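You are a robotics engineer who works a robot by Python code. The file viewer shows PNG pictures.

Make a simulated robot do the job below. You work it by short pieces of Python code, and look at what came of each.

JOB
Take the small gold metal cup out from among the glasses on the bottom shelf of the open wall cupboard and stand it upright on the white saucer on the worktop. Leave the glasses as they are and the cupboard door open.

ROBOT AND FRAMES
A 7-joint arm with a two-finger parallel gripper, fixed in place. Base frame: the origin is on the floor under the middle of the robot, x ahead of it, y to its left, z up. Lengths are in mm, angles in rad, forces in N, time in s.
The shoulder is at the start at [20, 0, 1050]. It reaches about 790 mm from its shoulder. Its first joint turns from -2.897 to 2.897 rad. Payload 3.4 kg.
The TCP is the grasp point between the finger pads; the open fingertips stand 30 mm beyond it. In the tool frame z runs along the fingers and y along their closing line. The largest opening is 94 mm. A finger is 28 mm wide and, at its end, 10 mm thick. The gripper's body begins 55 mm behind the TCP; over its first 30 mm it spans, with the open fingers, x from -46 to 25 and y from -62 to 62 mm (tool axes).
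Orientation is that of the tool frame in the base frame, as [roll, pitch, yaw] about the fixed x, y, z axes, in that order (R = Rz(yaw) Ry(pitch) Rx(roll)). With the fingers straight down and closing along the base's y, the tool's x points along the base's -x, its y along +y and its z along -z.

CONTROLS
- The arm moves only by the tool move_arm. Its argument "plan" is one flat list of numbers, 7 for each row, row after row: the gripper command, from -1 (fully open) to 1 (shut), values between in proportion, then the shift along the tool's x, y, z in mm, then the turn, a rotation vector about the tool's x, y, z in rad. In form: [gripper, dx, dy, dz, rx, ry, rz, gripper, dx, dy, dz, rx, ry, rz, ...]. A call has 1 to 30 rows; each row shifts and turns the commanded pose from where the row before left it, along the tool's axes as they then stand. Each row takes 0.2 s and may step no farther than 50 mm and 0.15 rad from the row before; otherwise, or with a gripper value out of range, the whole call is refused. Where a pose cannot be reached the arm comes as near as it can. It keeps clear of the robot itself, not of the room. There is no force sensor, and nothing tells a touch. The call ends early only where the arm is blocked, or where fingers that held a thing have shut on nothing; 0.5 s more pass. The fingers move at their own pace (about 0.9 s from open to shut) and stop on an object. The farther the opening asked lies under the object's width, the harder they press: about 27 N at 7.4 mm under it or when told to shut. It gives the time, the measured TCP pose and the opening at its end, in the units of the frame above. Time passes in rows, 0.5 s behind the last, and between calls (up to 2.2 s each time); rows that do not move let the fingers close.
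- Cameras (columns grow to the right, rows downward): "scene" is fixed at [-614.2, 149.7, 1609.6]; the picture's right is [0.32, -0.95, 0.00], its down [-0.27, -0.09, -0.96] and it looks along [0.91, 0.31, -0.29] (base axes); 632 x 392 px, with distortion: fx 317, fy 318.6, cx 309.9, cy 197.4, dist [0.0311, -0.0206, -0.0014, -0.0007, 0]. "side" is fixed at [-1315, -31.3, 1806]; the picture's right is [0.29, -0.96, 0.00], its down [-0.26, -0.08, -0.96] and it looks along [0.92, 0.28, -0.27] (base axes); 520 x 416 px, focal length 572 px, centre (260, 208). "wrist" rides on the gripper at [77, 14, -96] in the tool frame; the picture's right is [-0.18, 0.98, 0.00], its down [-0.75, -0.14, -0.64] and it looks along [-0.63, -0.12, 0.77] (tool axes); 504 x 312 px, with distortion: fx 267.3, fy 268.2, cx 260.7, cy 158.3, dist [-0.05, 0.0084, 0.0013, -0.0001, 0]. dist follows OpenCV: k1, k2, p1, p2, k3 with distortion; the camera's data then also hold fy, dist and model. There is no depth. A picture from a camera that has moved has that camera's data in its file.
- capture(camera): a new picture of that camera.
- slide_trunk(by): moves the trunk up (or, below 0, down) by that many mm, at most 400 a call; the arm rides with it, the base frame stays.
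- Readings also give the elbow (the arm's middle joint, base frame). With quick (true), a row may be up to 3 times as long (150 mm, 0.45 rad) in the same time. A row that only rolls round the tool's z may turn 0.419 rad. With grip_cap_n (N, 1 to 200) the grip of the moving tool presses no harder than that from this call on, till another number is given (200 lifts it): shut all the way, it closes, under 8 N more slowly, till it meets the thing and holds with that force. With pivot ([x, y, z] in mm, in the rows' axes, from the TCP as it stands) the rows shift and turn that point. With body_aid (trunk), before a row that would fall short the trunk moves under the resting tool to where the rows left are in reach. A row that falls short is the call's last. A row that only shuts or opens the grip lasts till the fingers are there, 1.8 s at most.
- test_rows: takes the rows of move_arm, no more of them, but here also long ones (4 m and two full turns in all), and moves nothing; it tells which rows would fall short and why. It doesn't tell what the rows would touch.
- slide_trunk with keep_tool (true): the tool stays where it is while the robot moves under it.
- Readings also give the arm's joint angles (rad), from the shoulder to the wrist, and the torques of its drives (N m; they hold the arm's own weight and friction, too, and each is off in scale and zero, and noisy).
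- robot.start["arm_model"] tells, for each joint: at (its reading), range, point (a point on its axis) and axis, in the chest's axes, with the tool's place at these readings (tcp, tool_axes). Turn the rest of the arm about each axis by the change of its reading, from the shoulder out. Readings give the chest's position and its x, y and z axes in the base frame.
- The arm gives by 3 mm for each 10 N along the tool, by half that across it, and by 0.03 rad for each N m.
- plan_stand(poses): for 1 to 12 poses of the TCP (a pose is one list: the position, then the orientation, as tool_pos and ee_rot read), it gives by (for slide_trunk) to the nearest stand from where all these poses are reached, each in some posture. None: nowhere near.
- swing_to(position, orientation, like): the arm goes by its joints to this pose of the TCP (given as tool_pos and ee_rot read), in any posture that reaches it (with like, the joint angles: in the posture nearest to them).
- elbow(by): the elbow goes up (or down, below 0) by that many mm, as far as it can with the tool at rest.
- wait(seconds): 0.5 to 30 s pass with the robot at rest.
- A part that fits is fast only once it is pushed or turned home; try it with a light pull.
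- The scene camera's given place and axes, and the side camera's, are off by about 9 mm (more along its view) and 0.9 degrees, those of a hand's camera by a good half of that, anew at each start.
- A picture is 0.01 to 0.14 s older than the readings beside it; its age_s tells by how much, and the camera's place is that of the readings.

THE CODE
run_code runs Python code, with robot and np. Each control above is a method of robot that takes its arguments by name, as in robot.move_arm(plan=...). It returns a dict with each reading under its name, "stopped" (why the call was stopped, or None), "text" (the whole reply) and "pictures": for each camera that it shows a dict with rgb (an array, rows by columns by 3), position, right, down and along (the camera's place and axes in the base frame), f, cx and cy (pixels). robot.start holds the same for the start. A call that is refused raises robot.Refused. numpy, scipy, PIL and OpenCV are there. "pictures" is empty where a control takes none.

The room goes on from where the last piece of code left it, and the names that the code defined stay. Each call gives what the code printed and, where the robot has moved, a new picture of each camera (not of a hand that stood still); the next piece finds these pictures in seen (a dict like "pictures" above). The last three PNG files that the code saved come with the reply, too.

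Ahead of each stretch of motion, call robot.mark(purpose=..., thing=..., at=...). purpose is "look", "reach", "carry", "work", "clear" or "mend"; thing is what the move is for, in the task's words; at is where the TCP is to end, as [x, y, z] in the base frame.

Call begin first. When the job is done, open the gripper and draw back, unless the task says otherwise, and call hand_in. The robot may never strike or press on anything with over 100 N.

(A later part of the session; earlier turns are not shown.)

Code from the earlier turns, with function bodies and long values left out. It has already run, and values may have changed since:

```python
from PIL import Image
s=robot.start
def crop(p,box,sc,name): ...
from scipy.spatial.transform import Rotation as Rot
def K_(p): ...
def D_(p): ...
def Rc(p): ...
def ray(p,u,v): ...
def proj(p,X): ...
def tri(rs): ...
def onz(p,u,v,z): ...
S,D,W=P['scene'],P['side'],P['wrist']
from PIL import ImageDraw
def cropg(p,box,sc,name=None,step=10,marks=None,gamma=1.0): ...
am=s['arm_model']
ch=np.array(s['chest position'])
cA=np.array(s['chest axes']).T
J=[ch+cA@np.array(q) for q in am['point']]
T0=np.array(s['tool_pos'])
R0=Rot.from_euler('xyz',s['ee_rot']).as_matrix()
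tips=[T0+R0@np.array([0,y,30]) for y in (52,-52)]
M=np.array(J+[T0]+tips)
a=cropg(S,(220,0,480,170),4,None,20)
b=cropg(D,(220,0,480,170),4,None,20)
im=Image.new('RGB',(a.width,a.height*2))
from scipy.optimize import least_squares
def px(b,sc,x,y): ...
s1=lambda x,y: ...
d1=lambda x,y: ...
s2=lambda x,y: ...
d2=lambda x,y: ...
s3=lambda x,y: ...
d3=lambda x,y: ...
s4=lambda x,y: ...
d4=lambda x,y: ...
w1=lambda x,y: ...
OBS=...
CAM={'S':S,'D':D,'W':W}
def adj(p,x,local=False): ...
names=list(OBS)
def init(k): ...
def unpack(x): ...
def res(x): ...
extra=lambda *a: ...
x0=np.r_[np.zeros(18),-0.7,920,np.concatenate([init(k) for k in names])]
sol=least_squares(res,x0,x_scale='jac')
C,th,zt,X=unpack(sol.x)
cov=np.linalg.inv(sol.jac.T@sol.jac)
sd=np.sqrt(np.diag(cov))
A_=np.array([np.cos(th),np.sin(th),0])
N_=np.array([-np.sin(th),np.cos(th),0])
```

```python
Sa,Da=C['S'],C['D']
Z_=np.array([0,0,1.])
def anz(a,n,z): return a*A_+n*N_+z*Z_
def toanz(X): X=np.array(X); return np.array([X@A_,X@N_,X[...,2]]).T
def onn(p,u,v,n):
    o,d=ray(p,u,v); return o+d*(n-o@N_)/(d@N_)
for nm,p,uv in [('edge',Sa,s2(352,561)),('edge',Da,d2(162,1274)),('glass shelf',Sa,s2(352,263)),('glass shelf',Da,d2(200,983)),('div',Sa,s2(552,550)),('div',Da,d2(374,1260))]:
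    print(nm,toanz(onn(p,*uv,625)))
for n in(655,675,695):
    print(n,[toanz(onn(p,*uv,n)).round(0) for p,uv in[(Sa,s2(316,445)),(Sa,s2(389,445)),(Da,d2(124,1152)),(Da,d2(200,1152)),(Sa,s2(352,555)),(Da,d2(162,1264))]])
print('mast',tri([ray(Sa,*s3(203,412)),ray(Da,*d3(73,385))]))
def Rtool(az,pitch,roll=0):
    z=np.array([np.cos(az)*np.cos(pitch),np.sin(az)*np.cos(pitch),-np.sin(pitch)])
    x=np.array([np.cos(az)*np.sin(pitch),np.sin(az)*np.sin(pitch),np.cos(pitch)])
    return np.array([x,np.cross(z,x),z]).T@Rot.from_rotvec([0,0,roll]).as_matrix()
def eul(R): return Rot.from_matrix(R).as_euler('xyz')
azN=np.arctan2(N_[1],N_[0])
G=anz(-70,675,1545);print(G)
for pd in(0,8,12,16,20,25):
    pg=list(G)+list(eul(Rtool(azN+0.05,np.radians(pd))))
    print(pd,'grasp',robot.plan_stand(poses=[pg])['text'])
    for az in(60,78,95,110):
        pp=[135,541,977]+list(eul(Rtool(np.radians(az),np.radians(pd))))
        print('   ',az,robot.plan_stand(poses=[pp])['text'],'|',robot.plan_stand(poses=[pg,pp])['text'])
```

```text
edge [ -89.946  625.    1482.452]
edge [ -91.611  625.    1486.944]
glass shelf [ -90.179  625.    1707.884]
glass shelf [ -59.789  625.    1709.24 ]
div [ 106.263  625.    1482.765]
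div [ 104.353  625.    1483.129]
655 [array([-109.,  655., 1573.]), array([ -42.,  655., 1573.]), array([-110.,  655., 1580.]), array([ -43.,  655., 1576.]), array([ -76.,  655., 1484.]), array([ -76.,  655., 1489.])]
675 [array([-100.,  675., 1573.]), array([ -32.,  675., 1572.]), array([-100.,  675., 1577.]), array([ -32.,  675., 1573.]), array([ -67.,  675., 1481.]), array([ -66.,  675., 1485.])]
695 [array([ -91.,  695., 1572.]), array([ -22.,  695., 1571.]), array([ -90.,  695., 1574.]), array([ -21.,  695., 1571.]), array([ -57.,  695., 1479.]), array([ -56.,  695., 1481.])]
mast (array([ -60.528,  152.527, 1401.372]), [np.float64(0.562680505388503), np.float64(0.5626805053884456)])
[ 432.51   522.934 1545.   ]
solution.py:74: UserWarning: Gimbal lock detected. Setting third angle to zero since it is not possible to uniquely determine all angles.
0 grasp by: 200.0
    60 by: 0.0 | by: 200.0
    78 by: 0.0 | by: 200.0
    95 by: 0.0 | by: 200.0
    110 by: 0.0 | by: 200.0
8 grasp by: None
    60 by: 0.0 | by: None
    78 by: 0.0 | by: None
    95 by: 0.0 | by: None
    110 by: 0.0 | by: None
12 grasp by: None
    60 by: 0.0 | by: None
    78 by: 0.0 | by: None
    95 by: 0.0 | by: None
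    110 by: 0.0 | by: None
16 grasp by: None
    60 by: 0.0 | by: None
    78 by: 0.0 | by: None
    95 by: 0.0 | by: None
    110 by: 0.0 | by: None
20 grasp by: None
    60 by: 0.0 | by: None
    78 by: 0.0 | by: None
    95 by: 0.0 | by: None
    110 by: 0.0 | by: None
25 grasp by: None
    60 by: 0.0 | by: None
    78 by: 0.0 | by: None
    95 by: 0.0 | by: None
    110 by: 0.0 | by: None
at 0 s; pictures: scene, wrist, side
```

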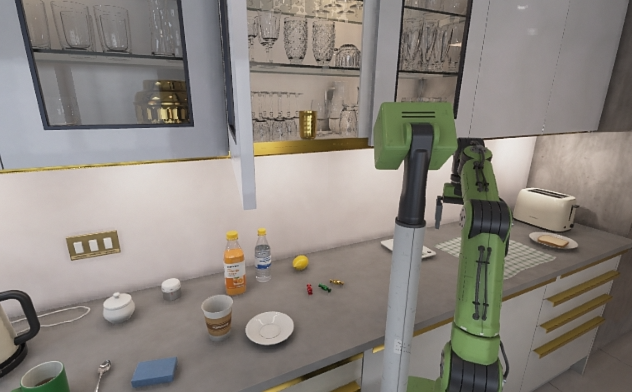

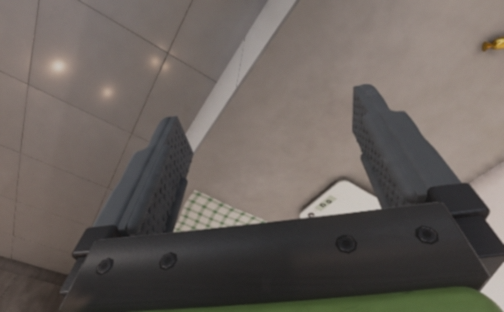

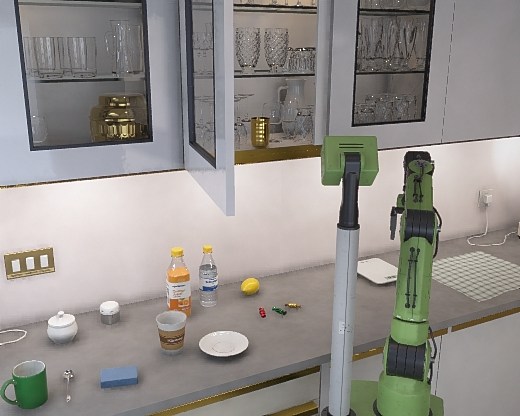

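```python
import warnings; warnings.filterwarnings('ignore')
q0=np.array(am['at']);RNG=np.array(am['range']);PT=np.array(am['point']);AX=np.array(am['axis']);AX/=np.linalg.norm(AX,axis=1)[:,None]
TA=np.array(am['tool_axes']).T;TC=np.array(am['tcp'])
def fk(q,dz=0,full=False):
    R=np.eye(3);t=np.zeros(3);pts=[]
    for i in range(7):
        pts.append(R@PT[i]+t)
        Ri=Rot.from_rotvec(AX[i]*(q[i]-q0[i])).as_matrix()
        t=R@(PT[i]-Ri@PT[i])+t;R=R@Ri
    o=ch+[0,0,dz]
    if full: return o+cA@(R@TC+t),cA@R@TA,np.array([o+cA@p for p in pts])
    return o+cA@(R@TC+t),cA@R@TA
def ik(p,R,dz,qi,w=0.3):
    def f(q):
        a,b=fk(q,dz);return np.r_[a-p,300*Rot.from_matrix(b@R.T).as_rotvec(),w*(q-qi)]
    r=least_squares(f,np.clip(qi,RNG[:,0]+1e-3,RNG[:,1]-1e-3),bounds=(RNG[:,0],RNG[:,1]))
    return r.x,np.linalg.norm(r.fun[:6])
print(fk(q0))
rg=np.random.default_rng(0)
for pd in(0,6,10):
    print('pitch',pd)
    for t in range(10):
        q,e=ik(G,Rtool(azN+.05,np.radians(pd)),210,rg.uniform(RNG[:,0],RNG[:,1]))
        if e<3: print(q,round(e,1),fk(q,210,True)[2][3].round(0))
for pd in(2,4,6,8):
  for z in(1530,1540,1550):
    print(pd,z,robot.plan_stand(poses=[list(anz(-68,670,z))+list(eul(Rtool(azN+0.1,np.radians(pd))))])['text'])
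```

```text
(array([ 349.347,   26.48 , 1272.498]), array([[-1., -0.,  0.],
       [-0.,  1.,  0.],
       [-0.,  0., -1.]]))
pitch 0
[ 1.827 -0.686  2.21   0.978 -0.272 -0.026 -2.593] 0.0 [ 103.  206. 1495.]
[ 1.772 -0.753  1.963  0.959 -0.39  -0.067 -2.418] 0.0 [  98.  220. 1485.]
[-0.499  0.892  1.609  0.859  0.708 -0.372  2.082] 0.0 [ 223.  151. 1462.]
[ 1.74  -0.846  1.682  0.927 -0.521 -0.141 -2.197] 0.0 [  95.  235. 1470.]
[ 1.765 -1.04   1.155  0.861 -0.707 -0.368 -1.74 ] 0.0 [ 104.  260. 1434.]
[ 1.742 -0.837  1.709  0.93  -0.509 -0.133 -2.219] 0.0 [  95.  234. 1471.]
pitch 6
[-0.681  0.719  0.955  0.736  0.616  0.052  2.477] 0.0 [ 179.  166. 1488.]
[-0.816  0.626  0.402  0.831  0.342  0.174  2.871] 0.0 [ 158.  166. 1501.]
[-1.047  0.607 -0.246  0.868  0.002  0.217 -3.002] 0.0 [ 134.  179. 1504.]
[ 2.431 -1.255 -0.391  0.765  0.551 -1.05   0.846] 0.0 [ 236.  204. 1389.]
[-1.232  0.686 -0.86   0.831 -0.342  0.174 -2.586] 0.0 [ 119.  201. 1494.]
[ 2.49  -0.777 -1.937  0.676  0.719 -0.041  2.279] 0.0 [ 188.  169. 1480.]
pitch 10
[-1.024  0.638 -0.228  0.749 -0.011  0.371 -3.002] 0.0 [ 141.  184. 1498.]
[ 2.283 -0.907 -0.9    0.035  0.712 -0.535  1.107] 0.0 [ 157.  201. 1474.]
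[-0.859  0.907  2.243  0.035  0.712 -0.536  1.105] 0.0 [ 157.  201. 1474.]
[-0.808  0.764  0.872  0.485  0.696  0.228  2.375] 0.0 [ 167.  192. 1476.]
[ 2.339 -0.742 -2.351  0.539  0.646  0.25   2.464] 0.0 [ 167.  187. 1480.]
[ 2.026 -0.67   2.558  0.724 -0.25   0.355 -2.733] 0.0 [ 136.  192. 1493.]
[ 2.049 -0.834  1.819  0.367 -0.767  0.201 -1.971] 0.0 [ 163.  202. 1469.]
[ 2.073 -0.841  1.81   0.317 -0.781  0.206 -1.932] 0.0 [ 168.  200. 1468.]
[-0.72   1.074  2.566  0.461  0.713 -0.864  1.054] 0.0 [ 211.  193. 1438.]
[-0.899  0.647  0.208  0.719  0.272  0.352  2.961] 0.0 [ 153.  178. 1496.]
2 1530 by: 200.0
2 1540 by: 200.0
2 1550 by: 200.0
4 1530 by: 200.0
4 1540 by: 200.0
4 1550 by: None
6 1530 by: 200.0
6 1540 by: 200.0
6 1550 by: None
8 1530 by: 200.0
8 1540 by: None
8 1550 by: None
at 0 s; pictures: scene, wrist, side
```

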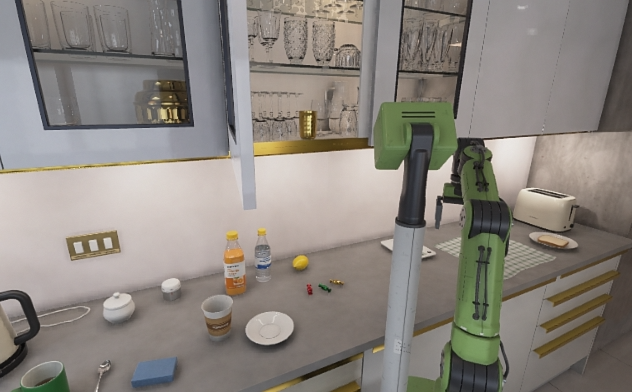

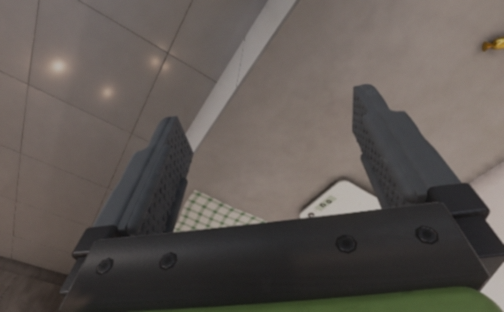

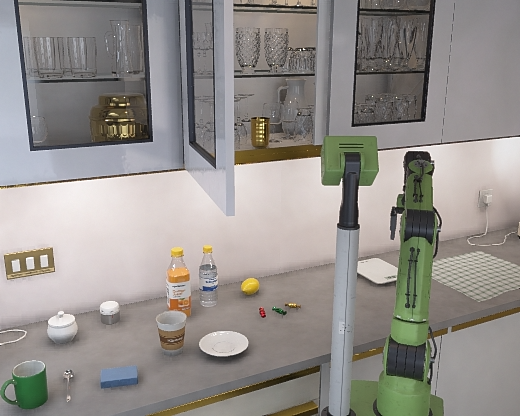

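```python
azG=azN+0.06
PRE=anz(-60,550,1558);RPRE=Rtool(azG,np.radians(1.0))
G=anz(-67,675,1549);RG=Rtool(azG,np.radians(4))
qg,e=ik(G,RG,215,np.array([-0.6,0.7,1.0,0.85,0.65,0,2.4]));print(qg,e)
qp,e=ik(PRE,RPRE,215,qg);print(qp,e,fk(qp,215,True)[2][3])
for t in np.linspace(0,1,11):
    q=q0+(qp-q0)*t;p,R,pts=fk(q,215,True)
    print(round(t,1),toanz(p).round(0),toanz(p+R@[0,0,30]).round(0),toanz(p+R@[95,14,-96]).round(0),toanz(pts[5]).round(0))
q=qp
for az in(65,78,90):
  q=qp;print(az)
  for t in np.linspace(0,1,9):
    p=anz(-60,520,1560)*(1-t)+t*np.array([135,541,982]);R=Rtool(azG*(1-t)+t*np.radians(az),np.radians(4))
    q,e=ik(p,R,215,q);print(q,round(e,1),fk(q,215,True)[2][3].round(0))
```

```text
[-0.605  0.724  1.05   0.822  0.592 -0.035  2.462] 5.177092374601719e-05
[-0.107  0.26   1.183  1.618  0.444 -0.219  2.987] 0.001187453965551672 [ 112.214   42.869 1571.697]
0.0 [ 226.  268. 1487.] [ 226.  268. 1457.] [ 149.  210. 1583.] [ 226.  268. 1692.]
0.1 [ 219.  321. 1475.] [ 220.  326. 1445.] [ 128.  267. 1560.] [ 210.  290. 1678.]
0.2 [ 205.  372. 1468.] [ 207.  381. 1439.] [ 105.  326. 1546.] [ 190.  311. 1663.]
0.3 [ 185.  419. 1465.] [ 188.  432. 1438.] [  81.  381. 1543.] [ 167.  329. 1648.]
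0.4 [ 160.  461. 1467.] [ 162.  478. 1442.] [  57.  429. 1550.] [ 140.  344. 1634.]
0.5 [ 130.  496. 1473.] [ 132.  517. 1451.] [  35.  466. 1565.] [ 111.  355. 1620.]
0.6 [  96.  524. 1483.] [  98.  548. 1465.] [  15.  490. 1586.] [  80.  362. 1607.]
0.7 [  59.  544. 1497.] [  61.  571. 1483.] [  -3.  499. 1609.] [  48.  364. 1594.]
0.8 [  20.  556. 1514.] [  21.  584. 1504.] [ -18.  496. 1630.] [  16.  362. 1582.]
0.9 [ -20.  558. 1535.] [ -20.  587. 1529.] [ -30.  480. 1646.] [ -17.  356. 1572.]
1.0 [ -60.  550. 1558.] [ -62.  580. 1557.] [ -40.  457. 1655.] [ -48.  345. 1562.]
65
[ 0.198  0.225  1.532  1.681  0.505 -0.142  3.002] 0.0 [  99.   20. 1578.]
[ 0.017  0.512  1.735  1.9    0.901 -0.467  3.002] 0.0 [ 174.   32. 1547.]
[-0.257  0.976  1.979  2.02   1.466 -0.783  3.002] 10.0 [ 263.   97. 1456.]
[-0.337  1.163  1.88   2.108  1.466 -0.984  3.002] 27.6 [ 285.  128. 1401.]
[-0.431  1.365  1.752  2.14   1.466 -1.233  3.002] 33.2 [ 292.  163. 1336.]
[-0.51   1.972  2.017  2.183  1.138 -1.612  2.127] 0.0 [ 269.  176. 1152.]
[-0.621  1.739  1.517  2.039  1.266 -1.681  2.812] 0.0 [ 259.  213. 1208.]
[-0.868  1.552  0.94   1.868  0.816 -1.658  3.002] 0.0 [ 208.  265. 1249.]
[-1.102  1.613  0.604  1.635  0.466 -1.597  3.002] 0.0 [ 148.  295. 1222.]
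78
[ 0.198  0.225  1.532  1.681  0.505 -0.142  3.002] 0.0 [  99.   20. 1578.]
[ 0.073  0.453  1.68   1.914  0.757 -0.443  3.002] 0.0 [ 160.   25. 1555.]
[-0.219  0.968  1.978  2.068  1.407 -0.779  3.002] 0.0 [ 265.   88. 1458.]
[-0.314  1.184  1.915  2.172  1.466 -0.983  3.002] 10.3 [ 290.  123. 1396.]
[-0.403  1.367  1.78   2.223  1.466 -1.211  3.002] 9.7 [ 296.  155. 1336.]
[-0.527  1.261  1.295  2.211  1.028 -1.41   3.002] 0.0 [ 271.  185. 1353.]
[-1.12   1.051  0.2    2.109  0.034 -1.51   3.002] 0.0 [ 144.  270. 1395.]
[-1.297  1.27  -0.008  1.931 -0.147 -1.56   3.002] 0.0 [ 107.  307. 1326.]
[-1.363  1.496 -0.045  1.686 -0.184 -1.541  3.002] 0.0 [  89.  317. 1254.]
90
[ 0.198  0.225  1.532  1.681  0.505 -0.142  3.002] 0.0 [  99.   20. 1578.]
[ 0.119  0.398  1.624  1.925  0.623 -0.424  3.002] 0.0 [ 147.   21. 1561.]
[-0.048  0.603  1.597  2.105  0.748 -0.692  3.002] 0.0 [ 201.   44. 1530.]
[-0.204  0.781  1.466  2.221  0.747 -0.942  2.958] 0.0 [ 238.   81. 1490.]
[-0.247  1.105  1.415  2.259  0.493 -1.157  2.506] 0.0 [ 294.  105. 1404.]
[-0.228  1.695  1.351  2.214 -0.434 -1.124  1.174] 0.0 [ 323.  106. 1217.]
[-0.268  1.918  1.228  2.089 -0.653 -0.897  0.878] 0.0 [ 300.  111. 1143.]
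[-0.316  2.041  1.124  1.891 -0.685 -0.655  0.872] 0.0 [ 277.  118. 1105.]
[-0.464  2.059  0.94   1.603 -0.807 -0.464  1.035] 0.0 [ 254.  149. 1095.]
at 0 s; pictures: none, as the robot has not moved
```

```python
def rodr(k,t):
    K=np.array([[0,-k[2],k[1]],[k[2],0,-k[0]],[-k[1],k[0],0]]);return np.eye(3)+np.sin(t)*K+(1-np.cos(t))*K@K
def fk(q,dz=0,full=False):
    R=np.eye(3);t=np.zeros(3);pts=[]
    for i in range(7):
        pts.append(R@PT[i]+t);Ri=rodr(AX[i],q[i]-q0[i])
        t=R@(PT[i]-Ri@PT[i])+t;R=R@Ri
    o=ch+[0,0,dz]
    if full: return o+cA@(R@TC+t),cA@R@TA,o+np.array(pts)@cA.T
    return o+cA@(R@TC+t),cA@R@TA
def swiv(pts):
    u=pts[5]-pts[1];u/=np.linalg.norm(u);up=Z_-u*u[2];up/=np.linalg.norm(up);rt=np.cross(u,up);e=pts[3]-pts[1]
    return np.arctan2(e@rt,e@up)
def iks(p,R,dz,sw):
    w=p-205*R[:,2]
    def f(x):
        pts=fk(np.r_[x,0,0,0],dz,True)[2];return np.r_[pts[5]-w,200*(swiv(pts)-sw)]
    az=np.arctan2(w[1],w[0]-20)
    r=least_squares(f,[-az+sw*.7,0.8,sw,1.4],bounds=([-4,0,-4,0],[4,3,4,3]))
    if r.cost>1: return None
    def g(y): return Rot.from_matrix(fk(np.r_[r.x,y],dz)[1]@R.T).as_rotvec()
    y=least_squares(g,[0.3,-.8,2.5]).x
    wr=lambda a:(a+np.pi)%(2*np.pi)-np.pi
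    y=wr(y)
    if abs(y[0])>np.pi/2: y=wr(np.array([y[0]+np.pi,-y[1],y[2]+np.pi]))
    return np.r_[r.x,y]
def show(nm,p,R,dz,sws=(-40,-20,0,20,40,60,80)):
    print(nm)
    for sw in sws:
        q=iks(np.array(p,float),R,dz,np.radians(sw))
        if q is not None: print('  ',sw,q.round(2),'margin',round(np.minimum(q-RNG[:,0],RNG[:,1]-q).min(),2),fk(q,dz,True)[2][3].round(0))
show('grasp',G,RG,215);show('pre',PRE,RPRE,215)
for az in (45,70):
    show('mid %d'%az,anz(-150,520,1300),Rtool(np.radians(az),.07),215)
for az in(50,65,90):
    for dz in (215,0):
        show('place az %d dz %d'%(az,dz),[135,541,982],Rtool(np.radians(az),.07),dz)
```

```text
grasp
   -40 [-1.33  0.71 -0.97  0.93 -0.32  0.06 -2.54] margin 0.46 [ 102.  213. 1495.]
   -20 [-1.16  0.62 -0.52  0.93 -0.12  0.12 -2.84] margin 0.16 [ 120.  188. 1509.]
   0 [-0.93  0.58 -0.    0.93  0.09  0.13  3.14] margin -0.13 [ 145.  166. 1514.]
   20 [-0.69  0.62  0.52  0.93  0.29  0.07  2.84] margin 0.16 [ 173.  148. 1509.]
   40 [-0.52  0.71  0.97  0.93  0.47 -0.04  2.56] margin 0.45 [ 202.  138. 1495.]
   60 [-0.44  0.84  1.34  0.93  0.61 -0.2   2.3 ] margin 0.71 [ 228.  136. 1473.]
   80 [-0.43  0.98  1.67  0.93  0.71 -0.39  2.05] margin 0.75 [ 247.  143. 1446.]
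pre
   -40 [-2.02  0.5  -1.57  1.64 -0.35 -0.23 -2.7 ] margin 0.31 [ -16.  155. 1546.]
   -20 [-1.91  0.28 -1.2   1.64 -0.12 -0.18 -2.9 ] margin 0.1 [  17.  106. 1570.]
   0 [-0.96  0.13 -0.    1.64  0.13 -0.18 -3.12] margin -0.11 [  65.   64. 1578.]
   20 [-0.01  0.28  1.2   1.64  0.36 -0.23  2.96] margin 0.04 [ 121.   34. 1570.]
   40 [ 0.1   0.5   1.57  1.64  0.59 -0.33  2.76] margin 0.24 [ 178.   20. 1546.]
   60 [ 0.06  0.73  1.8   1.64  0.8  -0.46  2.59] margin 0.41 [ 231.   23. 1510.]
   80 [-0.04  0.94  2.    1.64  1.   -0.63  2.44] margin 0.46 [ 271.   43. 1465.]
mid 45
   -40 [-2.03  0.82 -1.06  2.13  0.31 -0.73 -2.19] margin 0.43 [ -63.  234. 1472.]
   -20 [-1.76  0.61 -0.63  2.13  0.54 -0.77 -2.34] margin 0.43 [   2.  208. 1512.]
   0 [-1.27  0.52 -0.    2.13  0.78 -0.84 -2.47] margin 0.43 [  77.  183. 1526.]
   20 [-0.78  0.61  0.63  2.13  1.02 -0.93 -2.58] margin 0.42 [ 153.  162. 1512.]
   40 [-0.51  0.82  1.06  2.13  1.28 -1.04 -2.67] margin 0.19 [ 221.  147. 1472.]
   60 [-0.39  1.07  1.35  2.13 -1.57  1.15  0.43] margin -0.1 [ 273.  140. 1411.]
   80 [-0.36  1.34  1.58  2.13 -1.18  1.27  0.5 ] margin 0.28 [ 302.  143. 1337.]
mid 70
   -40 [-1.8   0.8  -1.08  2.18 -0.76 -1.12  3.13] margin -0.13 [  -4.  245. 1476.]
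   -20 [-1.52  0.59 -0.65  2.18 -0.58 -1.06  2.96] margin 0.04 [  52.  202. 1516.]
   0 [-1.01  0.5  -0.    2.18 -0.4  -1.01  2.78] margin 0.22 [ 119.  157. 1530.]
   20 [-0.5   0.59  0.65  2.18 -0.22 -0.97  2.6 ] margin 0.38 [ 188.  116. 1516.]
   40 [-0.22  0.8   1.08  2.18 -0.04 -0.96  2.42] margin 0.38 [ 251.   84. 1476.]
   60 [-0.1   1.06  1.36  2.18  0.14 -0.96  2.24] margin 0.38 [ 301.   64. 1414.]
   80 [-0.08  1.34  1.59  2.18  0.33 -0.99  2.05] margin 0.38 [ 330.   59. 1338.]
place az 50 dz 215
   -40 [-2.03  1.63 -0.56  1.53  0.95 -0.4  -1.57] margin 0.43 [-103.  296. 1215.]
   -20 [-1.83  1.54 -0.28  1.53  1.15 -0.59 -1.7 ] margin 0.31 [ -52.  315. 1240.]
   0 [-1.62  1.51  0.    1.53  1.36 -0.81 -1.79] margin 0.11 [   6.  324. 1248.]
   20 [-1.4   1.54  0.28  1.53 -1.54  1.04  1.31] margin -0.08 [  65.  321. 1240.]
   40 [-1.21  1.63  0.56  1.53 -1.17 -1.88  1.43] margin 0.12 [ 118.  306. 1215.]
   60 [-1.04  1.77  0.81  1.53 -0.14 -1.73  2.21] margin 0.27 [ 157.  281. 1178.]
   80 [-0.9   1.94  1.05  1.53  1.07 -1.85 -3.11] margin -0.11 [ 179.  250. 1132.]
place az 50 dz 0
   -40 [-2.18  1.08 -0.81  1.94  0.66 -0.5  -1.86] margin 0.62 [-129.  257. 1179.]
   -20 [-1.94  0.93 -0.44  1.94  0.9  -0.61 -1.99] margin 0.56 [ -65.  265. 1216.]
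   0 [-1.62  0.87 -0.    1.94  1.15 -0.74 -2.09] margin 0.32 [   9.  270. 1229.]
   20 [-1.29  0.93  0.44  1.94  1.42 -0.89 -2.16] margin 0.05 [  82.  271. 1216.]
   40 [-1.05  1.08  0.81  1.94 -1.41  1.04  0.99] margin 0.06 [ 147.  269. 1179.]
   60 [-0.89  1.29  1.1   1.94 -0.98 -1.95  1.12] margin 0.05 [ 195.  263. 1122.]
   80 [-0.8   1.53  1.35  1.94 -0.31 -1.86  1.49] margin 0.15 [ 221.  255. 1053.]
place az 65 dz 215
   -40 [-1.93  1.62 -0.54  1.65  1.05 -0.82 -1.47] margin 0.41 [ -75.  307. 1219.]
   -20 [-1.72  1.53 -0.28  1.65  1.22 -1.01 -1.61] margin 0.25 [ -18.  322. 1245.]
   0 [-1.49  1.5   0.    1.65  1.39 -1.21 -1.73] margin 0.07 [  46.  323. 1254.]
   20 [-1.26  1.53  0.28  1.65 -1.51  1.41  1.36] margin -0.05 [ 109.  312. 1245.]
   40 [-1.05  1.62  0.54  1.65  1.19 -1.63 -2.5 ] margin 0.28 [ 163.  288. 1219.]
   60 [-0.87  1.76  0.78  1.65 -1.49 -1.3   0.83] margin -0.02 [ 202.  255. 1179.]
   80 [-0.72  1.94  1.    1.65 -1.3  -1.1   0.73] margin 0.12 [ 222.  217. 1131.]
place az 65 dz 0
   -40 [-2.1   1.06 -0.82  2.07  0.55 -0.93 -1.92] margin 0.5 [-104.  266. 1186.]
   -20 [-1.84  0.9  -0.45  2.07  0.72 -1.01 -2.1 ] margin 0.5 [ -36.  267. 1225.]
   0 [-1.49  0.84 -0.    2.07  0.89 -1.1  -2.29] margin 0.5 [  41.  263. 1238.]
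   20 [-1.15  0.9   0.45  2.07  1.04 -1.21 -2.47] margin 0.42 [ 118.  255. 1225.]
   40 [-0.89  1.06  0.82  2.07  1.18 -1.33 -2.66] margin 0.28 [ 185.  244. 1186.]
   60 [-0.72  1.28  1.11  2.07  1.27 -1.45 -2.9 ] margin 0.1 [ 235.  231. 1127.]
   80 [-0.63  1.53  1.35  2.07 -0.31 -1.55  1.47] margin 0.46 [ 261.  218. 1054.]
place az 90 dz 215
   -40 [-1.68  1.62 -0.54  1.66 -1.42  1.49  2.27] margin 0.04 [   3.  321. 1219.]
   -20 [-1.47  1.53 -0.28  1.66  1.52  1.44 -1.35] margin -0.05 [  62.  321. 1245.]
   0 [-1.24  1.5   0.    1.66 -1.39 -1.24  1.73] margin 0.07 [ 125.  307. 1254.]
   20 [-1.01  1.53  0.28  1.66 -1.23 -1.04  1.61] margin 0.24 [ 183.  280. 1245.]
   40 [-0.8   1.62  0.54  1.66 -1.06 -0.85  1.46] margin 0.4 [ 230.  244. 1219.]
   60 [-0.62  1.76  0.78  1.66 -0.89 -0.68  1.3 ] margin 0.3 [ 260.  202. 1179.]
   80 [-0.47  1.94  1.    1.66 -0.71 -0.53  1.13] margin 0.12 [ 269.  160. 1131.]
place az 90 dz 0
   -40 [-1.85  1.06 -0.82  2.07 -1.09 -1.34  2.76] margin 0.24 [ -35.  289. 1186.]
   -20 [-1.59  0.9  -0.45  2.07 -0.98 -1.23  2.52] margin 0.48 [  31.  272. 1225.]
   0 [-1.24  0.84 -0.    2.07 -0.85 -1.13  2.32] margin 0.49 [ 105.  249. 1239.]
   20 [-0.9   0.9   0.45  2.07 -0.7  -1.04  2.12] margin 0.49 [ 178.  222. 1225.]
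   40 [-0.64  1.06  0.82  2.07 -0.54 -0.96  1.93] margin 0.49 [ 240.  195. 1186.]
   60 [-0.47  1.28  1.11  2.07 -0.37 -0.91  1.74] margin 0.49 [ 285.  170. 1127.]
   80 [-0.38  1.53  1.35  2.07 -0.19 -0.87  1.54] margin 0.49 [ 307.  151. 1054.]
at 0 s; pictures: none, as the robot has not moved
```

```python
PRE=anz(-59,540,1560)
qp=iks(PRE,RPRE,215,np.radians(45));print(qp,PRE)
for t in np.linspace(0,1,11):
    q=q0+(qp-q0)*t;p,R,pts=fk(q,215,True)
    print(round(t,1),toanz(p).round(0),toanz(p+R@[0,57,30]).round(0),toanz(p+R@[0,-57,30]).round(0),toanz(p+R@[95,14,-96]).round(0),toanz(pts[5]).round(0))
```

```text
[ 0.146  0.551  1.685  1.668  0.658 -0.357  2.733] [ 343.906  420.487 1560.   ]
0.0 [ 226.  268. 1487.] [ 185.  308. 1457.] [ 267.  228. 1457.] [ 149.  210. 1583.] [ 226.  268. 1692.]
0.1 [ 220.  330. 1464.] [ 188.  381. 1441.] [ 252.  288. 1428.] [ 132.  274. 1552.] [ 217.  300. 1667.]
0.2 [ 205.  388. 1446.] [ 183.  447. 1432.] [ 227.  346. 1402.] [ 110.  337. 1530.] [ 202.  328. 1642.]
0.3 [ 183.  439. 1433.] [ 173.  502. 1430.] [ 194.  401. 1382.] [  86.  395. 1518.] [ 181.  351. 1619.]
0.4 [ 157.  483. 1426.] [ 159.  547. 1433.] [ 154.  452. 1370.] [  63.  445. 1517.] [ 157.  369. 1597.]
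0.5 [ 127.  519. 1426.] [ 142.  579. 1440.] [ 111.  498. 1367.] [  41.  483. 1525.] [ 130.  381. 1579.]
0.6 [  95.  545. 1433.] [ 123.  600. 1452.] [  66.  537. 1377.] [  23.  508. 1542.] [ 100.  387. 1564.]
0.7 [  63.  563. 1448.] [ 102.  611. 1467.] [  22.  567. 1398.] [   9.  518. 1564.] [  70.  387. 1552.]
0.8 [  32.  571. 1470.] [  80.  612. 1486.] [ -18.  587. 1433.] [  -0.  513. 1589.] [  41.  381. 1545.]
0.9 [   3.  569. 1500.] [  56.  604. 1509.] [ -53.  592. 1480.] [  -4.  494. 1613.] [  14.  369. 1541.]
1.0 [ -22.  556. 1538.] [  33.  589. 1537.] [ -80.  582. 1537.] [  -2.  463. 1634.] [  -9.  351. 1541.]
at 0 s; pictures: none, as the robot has not moved
```

```python
iks0=iks
def iks(p,R,dz,sw):
    w=p-205*R[:,2];az=np.arctan2(w[1],w[0]-20)
    def f(q):
        a,b,pts=fk(q,dz,True);return np.r_[a-p,300*Rot.from_matrix(b@R.T).as_rotvec(),200*(swiv(pts)-sw)]
    r=least_squares(f,[-az+sw*.7,0.8,sw,1.4,0,-.6,3.14-sw],bounds=([-4,0,-4,0,-1.55,-2.5,-1],[4,3,4,3,1.55,2.5,7]),max_nfev=60)
    return r.x if r.cost<1 else None
sws=(0,20,40,60,80)
show('grasp',G,RG,215,sws);show('pre',PRE,RPRE,215,sws)
for az in (60,75):
    show('mid %d'%az,anz(-150,520,1300),Rtool(np.radians(az),.07),215,sws)
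for az in(70,80,90):
    for dz in (215,0):
        show('place az %d dz %d'%(az,dz),[135,541,982],Rtool(np.radians(az),.07),dz,sws)
for sw in (30,45):
  qp=iks(PRE,RPRE,215,np.radians(sw));print(qp,PRE)
  for t in np.linspace(0,1,11):
    q=q0+(qp-q0)*t;p,R,pts=fk(q,215,True)
    print(round(t,1),toanz(p).round(0),toanz(p+R@[0,57,30]).round(0),toanz(p+R@[0,-57,30]).round(0),toanz(p+R@[95,14,-96]).round(0),toanz(pts[5]).round(0))
```

```text
grasp
   0 [-0.91  0.59  0.07  0.92  0.14  0.13  3.09] margin -0.09 [ 145.  166. 1513.]
   20 [-0.68  0.65  0.73  0.87  0.45  0.05  2.69] margin 0.31 [ 174.  155. 1504.]
   40 [-0.57  0.78  1.28  0.78  0.68 -0.12  2.29] margin 0.71 [ 199.  156. 1485.]
   60 [-0.55  0.91  1.72  0.71  0.8  -0.34  1.93] margin 0.67 [ 217.  162. 1465.]
   80 [-0.56  1.02  2.07  0.7   0.82 -0.56  1.64] margin 0.49 [ 230.  168. 1446.]
pre
   0 [-0.91  0.1   0.1   1.67  0.18 -0.18  3.17] margin -0.16 [  59.   57. 1581.]
   20 [ 0.03  0.28  1.39  1.65  0.51 -0.23  2.96] margin 0.04 [ 118.   32. 1571.]
   40 [ 0.04  0.52  1.75  1.61  0.82 -0.33  2.76] margin 0.24 [ 176.   29. 1547.]
   60 [-0.06  0.73  2.01  1.56  1.1  -0.48  2.58] margin 0.37 [ 222.   45. 1513.]
   80 [-0.2   0.92  2.26  1.51  1.34 -0.67  2.41] margin 0.13 [ 252.   76. 1477.]
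mid 60
   0 [-1.1   0.5   0.1   2.19  0.29 -1.04  3.35] margin -0.35 [ 102.  168. 1529.]
   20 [-0.61  0.63  0.82  2.19  0.61 -1.05  3.25] margin -0.24 [ 176.  141. 1511.]
   40 [-0.4   0.86  1.3   2.18  0.94 -1.08  3.15] margin -0.14 [ 239.  128. 1466.]
   60 [-0.34  1.13  1.63  2.18  1.26 -1.1   3.05] margin -0.05 [ 282.  131. 1404.]
   80 [-0.37  1.38  1.92  2.16  1.55 -1.14  2.95] margin -0.08 [ 301.  146. 1337.]
mid 75
   0 [-1.01  0.6  -0.33  2.15 -1.05 -0.89  2.38] margin 0.42 [ 141.  172. 1511.]
   20 [-0.53  0.62  0.39  2.16 -0.69 -0.86  2.3 ] margin 0.41 [ 198.  120. 1507.]
   40 [-0.2   0.8   0.96  2.16 -0.34 -0.84  2.21] margin 0.4 [ 256.   77. 1473.]
   60 [-0.06  1.07  1.36  2.16  0.02 -0.84  2.13] margin 0.4 [ 304.   52. 1413.]
   80 [-0.04  1.35  1.69  2.16  0.38 -0.85  2.04] margin 0.4 [ 332.   49. 1337.]
place az 70 dz 215
   0 [-1.4   1.67  0.38  1.46  1.51 -1.41  4.29] margin -1.28 [  61.  315. 1199.]
   20 [-1.21  1.59  0.51  1.61  0.88 -1.56  3.51] margin -0.51 [ 119.  307. 1226.]
   80 [-0.83  1.99  0.7   1.49 -1.42 -1.05  0.94] margin 0.04 [ 195.  226. 1109.]
place az 70 dz 0
   0 [-1.4   0.97  0.35  2.05  1.29 -1.17  4.13] margin -1.13 [  57.  282. 1205.]
   20 [-1.14  1.07  0.78  2.03  1.5  -1.24  3.96] margin -0.96 [ 120.  279. 1182.]
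   80 [-0.75  1.61  1.71  2.03  1.55 -1.47  2.98] margin -0.08 [ 233.  245. 1041.]
place az 80 dz 215
   0 [-1.37  1.58 -0.27  1.6  -1.04 -1.52  2.38] margin 0.43 [  94.  314. 1228.]
   20 [-1.19  1.68 -0.09  1.5  -1.47 -1.37  1.75] margin -0.0 [ 140.  294. 1196.]
   40 [-1.02  1.74  0.19  1.5  -1.45 -1.18  1.48] margin 0.02 [ 180.  269. 1177.]
   60 [-0.84  1.83  0.46  1.53 -1.33 -0.98  1.26] margin 0.13 [ 211.  237. 1151.]
   80 [-0.68  1.97  0.73  1.57 -1.17 -0.8   1.06] margin 0.09 [ 230.  198. 1115.]
place az 80 dz 0
   0 [-1.36  0.86 -0.17  2.1  -0.56 -1.28  2.72] margin 0.28 [  81.  260. 1234.]
   20 [-1.04  0.92  0.24  2.09 -0.66 -1.25  2.3 ] margin 0.47 [ 154.  242. 1218.]
   40 [-0.78  1.06  0.62  2.09 -0.65 -1.22  1.96] margin 0.47 [ 218.  222. 1181.]
   60 [-0.6   1.27  0.93  2.09 -0.58 -1.18  1.66] margin 0.47 [ 265.  200. 1124.]
   80 [-0.49  1.52  1.21  2.1  -0.48 -1.16  1.39] margin 0.47 [ 289.  181. 1053.]
place az 90 dz 215
   20 [-1.1   1.69 -0.1   1.45 -1.5  -1.11  1.73] margin -0.03 [ 167.  281. 1193.]
   40 [-0.91  1.72  0.2   1.49 -1.35 -0.9   1.54] margin 0.11 [ 207.  252. 1181.]
   60 [-0.72  1.81  0.5   1.54 -1.17 -0.71  1.35] margin 0.24 [ 238.  215. 1157.]
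   80 [-0.55  1.96  0.78  1.58 -0.95 -0.54  1.15] margin 0.1 [ 254.  173. 1120.]
place az 90 dz 0
   0 [-1.29  1.   -0.37  2.01 -1.43 -1.08  2.04] margin 0.03 [ 114.  274. 1196.]
   20 [-0.99  0.98  0.1   2.04 -1.16 -1.    1.92] margin 0.31 [ 176.  243. 1198.]
   40 [-0.71  1.09  0.55  2.05 -0.89 -0.94  1.78] margin 0.51 [ 235.  209. 1173.]
   60 [-0.51  1.28  0.93  2.06 -0.6  -0.9   1.63] margin 0.5 [ 282.  178. 1122.]
   80 [-0.39  1.52  1.26  2.07 -0.32 -0.87  1.49] margin 0.5 [ 306.  154. 1053.]
[ 0.063  0.401  1.593  1.631  0.669 -0.276  2.86 ] [ 343.906  420.487 1560.   ]
0.0 [ 226.  268. 1487.] [ 185.  308. 1457.] [ 267.  228. 1457.] [ 149.  210. 1583.] [ 226.  268. 1692.]
0.1 [ 217.  327. 1470.] [ 186.  378. 1447.] [ 249.  285. 1434.] [ 128.  272. 1557.] [ 212.  296. 1673.]
0.2 [ 200.  382. 1459.] [ 180.  442. 1445.] [ 222.  340. 1415.] [ 103.  333. 1540.] [ 192.  320. 1654.]
0.3 [ 176.  431. 1452.] [ 168.  495. 1449.] [ 186.  394. 1400.] [  77.  390. 1534.] [ 168.  341. 1636.]
0.4 [ 148.  473. 1450.] [ 153.  537. 1458.] [ 145.  444. 1393.] [  51.  438. 1538.] [ 141.  357. 1619.]
0.5 [ 116.  508. 1454.] [ 134.  567. 1470.] [  99.  489. 1395.] [  27.  475. 1551.] [ 110.  368. 1604.]
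0.6 [  82.  533. 1464.] [ 112.  587. 1484.] [  52.  527. 1407.] [   6.  498. 1571.] [  78.  373. 1591.]
0.7 [  46.  550. 1479.] [  87.  596. 1499.] [   5.  556. 1430.] [ -11.  505. 1594.] [  45.  372. 1581.]
0.8 [  10.  557. 1501.] [  59.  596. 1517.] [ -40.  574. 1463.] [ -25.  498. 1618.] [  12.  365. 1573.]
0.9 [ -26.  554. 1528.] [  28.  588. 1536.] [ -82.  579. 1507.] [ -34.  478. 1640.] [ -19.  353. 1567.]
1.0 [ -59.  540. 1560.] [  -4.  573. 1559.] [-118.  567. 1559.] [ -39.  447. 1657.] [ -47.  335. 1564.]
[ 0.021  0.572  1.818  1.6    0.893 -0.365  2.715] [ 343.906  420.487 1560.   ]
0.0 [ 226.  268. 1487.] [ 185.  308. 1457.] [ 267.  228. 1457.] [ 149.  210. 1583.] [ 226.  268. 1692.]
0.1 [ 214.  335. 1466.] [ 181.  386. 1443.] [ 247.  294. 1429.] [ 127.  278. 1553.] [ 212.  303. 1668.]
0.2 [ 192.  396. 1449.] [ 170.  455. 1436.] [ 215.  355. 1405.] [  99.  344. 1533.] [ 192.  333. 1644.]
0.3 [ 164.  449. 1438.] [ 153.  512. 1436.] [ 174.  412. 1386.] [  69.  403. 1523.] [ 166.  358. 1622.]
0.4 [ 131.  492. 1433.] [ 133.  556. 1441.] [ 128.  462. 1377.] [  39.  452. 1525.] [ 135.  376. 1602.]
0.5 [  95.  526. 1435.] [ 111.  587. 1450.] [  78.  506. 1377.] [  11.  489. 1535.] [ 102.  387. 1586.]
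0.6 [  59.  550. 1445.] [  87.  605. 1463.] [  29.  541. 1388.] [ -11.  511. 1554.] [  68.  390. 1573.]
0.7 [  24.  563. 1461.] [  63.  611. 1480.] [ -17.  567. 1412.] [ -29.  517. 1578.] [  34.  386. 1565.]
0.8 [  -8.  566. 1487.] [  39.  607. 1502.] [ -59.  581. 1450.] [ -39.  507. 1605.] [   3.  375. 1561.]
0.9 [ -37.  558. 1520.] [  16.  594. 1528.] [ -93.  582. 1499.] [ -43.  483. 1632.] [ -25.  358. 1561.]
1.0 [ -59.  540. 1560.] [  -4.  573. 1559.] [-118.  567. 1559.] [ -39.  447. 1657.] [ -47.  335. 1564.]
at 0 s; pictures: none, as the robot has not moved
```

```python
PRE=anz(-25,490,1565);RPRE=Rtool(azN+0.17,np.radians(1.0))
for sw in (35,):
  qp=iks(PRE,RPRE,215,np.radians(sw));print(qp,PRE,eul(RPRE),fk(qp,215,True)[2][3])
  for t in np.linspace(0,1,11):
    q=q0+(qp-q0)*t;p,R,pts=fk(q,215,True)
    print(round(t,1),toanz(p).round(0),toanz(p+R@[0,57,30]).round(0),toanz(p+R@[0,-57,30]).round(0),toanz(p+R@[95,14,-96]).round(0),toanz(pts[5]).round(0))
q=qp
for t in np.linspace(0,1,7):
    q,e=ik(PRE*(1-t)+t*G,Rtool(azN+0.17-0.05*t,np.radians(1+3*t)),215,q);print(q,round(e,2))
```

```text
[ 0.653  0.429  2.016  1.829  0.436 -0.207  2.821] [ 332.06   361.194 1565.   ] [ 3.142 -1.553  0.946] [ 135.224  -47.515 1562.919]
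0.0 [ 226.  268. 1487.] [ 185.  308. 1457.] [ 267.  228. 1457.] [ 149.  210. 1583.] [ 226.  268. 1692.]
0.1 [ 221.  320. 1465.] [ 189.  371. 1441.] [ 253.  277. 1429.] [ 134.  266. 1554.] [ 220.  293. 1668.]
0.2 [ 208.  369. 1447.] [ 186.  427. 1433.] [ 230.  326. 1405.] [ 115.  320. 1534.] [ 208.  314. 1645.]
0.3 [ 188.  412. 1436.] [ 178.  476. 1431.] [ 198.  373. 1386.] [  93.  371. 1524.] [ 191.  331. 1624.]
0.4 [ 163.  450. 1432.] [ 165.  514. 1436.] [ 159.  417. 1376.] [  72.  414. 1526.] [ 169.  342. 1606.]
0.5 [ 134.  480. 1435.] [ 149.  541. 1446.] [ 117.  457. 1377.] [  52.  446. 1538.] [ 144.  348. 1592.]
0.6 [ 103.  502. 1446.] [ 130.  558. 1462.] [  72.  490. 1391.] [  35.  466. 1558.] [ 117.  348. 1581.]
0.7 [  70.  515. 1465.] [ 107.  565. 1482.] [  27.  515. 1417.] [  22.  470. 1584.] [  89.  342. 1574.]
0.8 [  37.  518. 1492.] [  82.  562. 1505.] [ -15.  529. 1456.] [  12.  460. 1612.] [  61.  330. 1570.]
0.9 [   5.  510. 1526.] [  55.  550. 1533.] [ -53.  528. 1506.] [   7.  435. 1639.] [  35.  312. 1569.]
1.0 [ -25.  490. 1565.] [  26.  529. 1564.] [ -86.  510. 1564.] [   5.  399. 1662.] [  10.  288. 1569.]
[ 0.653  0.429  2.016  1.829  0.436 -0.207  2.821] 0.0
[ 0.411  0.434  1.804  1.722  0.455 -0.205  2.785] 0.0
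[ 0.18   0.483  1.643  1.598  0.505 -0.201  2.718] 0.0
[-0.015  0.548  1.524  1.456  0.547 -0.19   2.638] 0.0
[-0.185  0.616  1.426  1.291  0.575 -0.166  2.548] 0.0
[-0.349  0.686  1.333  1.092  0.589 -0.124  2.45 ] 0.0
[-0.528  0.764  1.227  0.828  0.591 -0.044  2.339] 0.0
at 0 s; pictures: none, as the robot has not moved
```

```python
robot.mark(purpose='reach',thing='small gold metal cup',at=[round(float(v)) for v in G])
r=robot.slide_trunk(by=214);print(r['text'])
if r['stopped'] is None:
    r=robot.swing_to(position=[float(v) for v in PRE],orientation=[float(v) for v in eul(RPRE)],like=[float(v) for v in qp]);print(r['text'])
```

```text
clock: 3.1
tool_pos: [351.1, 27.9, 1484.2]
ee_rot: [-3.138, -0.001, -3.141]
width: 93.8
joint angles: [0.012, 0.208, 0.106, 1.025, -0.068, 1.913, 0.157]
joint torques: [0.14, -9.13, 0.92, -5.94, 0.18, 0.06, 0.01]
elbow: [120.3, 3.5, 1574.2]
trunk travel left (down, up): [-383.0, 3.0]
chest position: [1.4, 1.4, 1263.7]
chest axes: [[1.0, 0.0, -0.0011], [0.0, 1.0, -0.0009], [0.0011, 0.0009, 1.0]]
clock: 7.3
tool_pos: [332.6, 360.5, 1565.7]
ee_rot: [2.988, -1.556, 1.101]
width: 93.8
joint angles: [0.651, 0.44, 2.035, 1.826, 0.456, -0.204, 2.81]
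joint torques: [0.86, -3.89, 4.02, -7.2, -0.51, -1.04, 0.04]
elbow: [135.9, -48.3, 1558.9]
trunk travel left (down, up): [-383.0, 3.0]
chest position: [1.0, 1.7, 1262.1]
chest axes: [[1.0, 0.0, -0.0009], [0.0, 1.0, -0.001], [0.0009, 0.001, 1.0]]
at 7 s; pictures: scene, wrist, side
```

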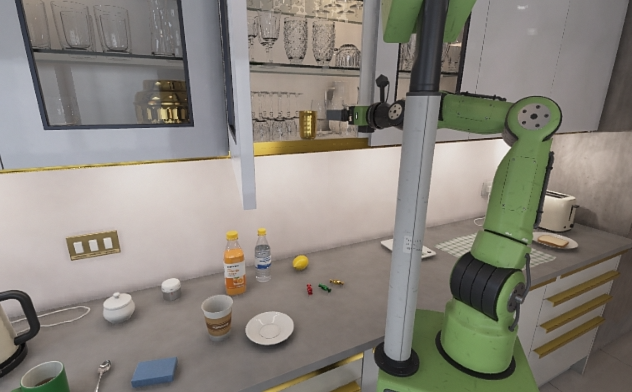

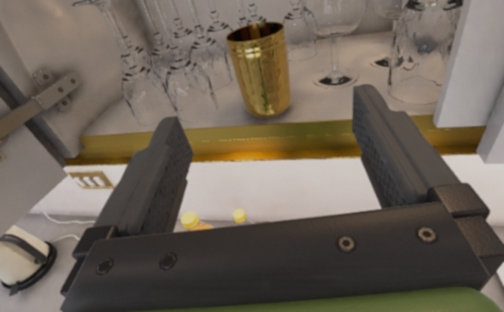

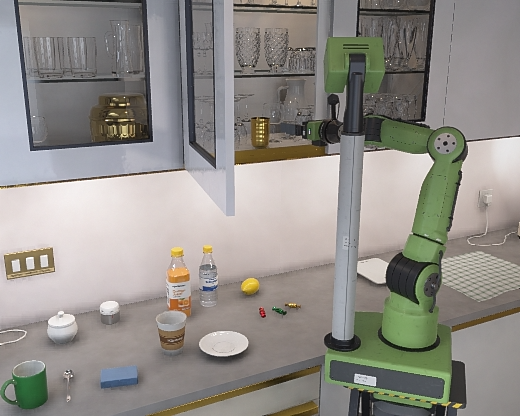

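```python
W2=seen['wrist'];S2=seen['scene'];D2=seen['side'];r2=r
print({a:b for a,b in W2.items() if a!='rgb'})
cropg(W2,(0,0,504,312),3,'a.png',20)
cropg(W2,(160,0,380,170),6,'b.png',10)
a=cropg(S2,(290,60,430,160),7,None,10,None,.7);b=cropg(D2,(240,80,380,170),7,None,10,None,.7)
im=Image.new('RGB',(a.width,a.height+b.height));im.paste(a,(0,0));im.paste(b,(0,a.height));im.save('c.png')
```

```text
{'position': array([ 287.7,  276. , 1644.2]), 'right': array([ 0.796, -0.578, -0.18 ]), 'down': array([-0.496, -0.45 , -0.743]), 'along': array([ 0.348,  0.68 , -0.645]), 'f': 267.3, 'cx': 260.7, 'cy': 158.3, 'fy': 268.2, 'dist': array([-0.05 ,  0.008,  0.001, -0.   ,  0.   ]), 'model': 'radial', 'age_s': 0.096}
at 7 s; pictures: a.png, b.png, c.png
```

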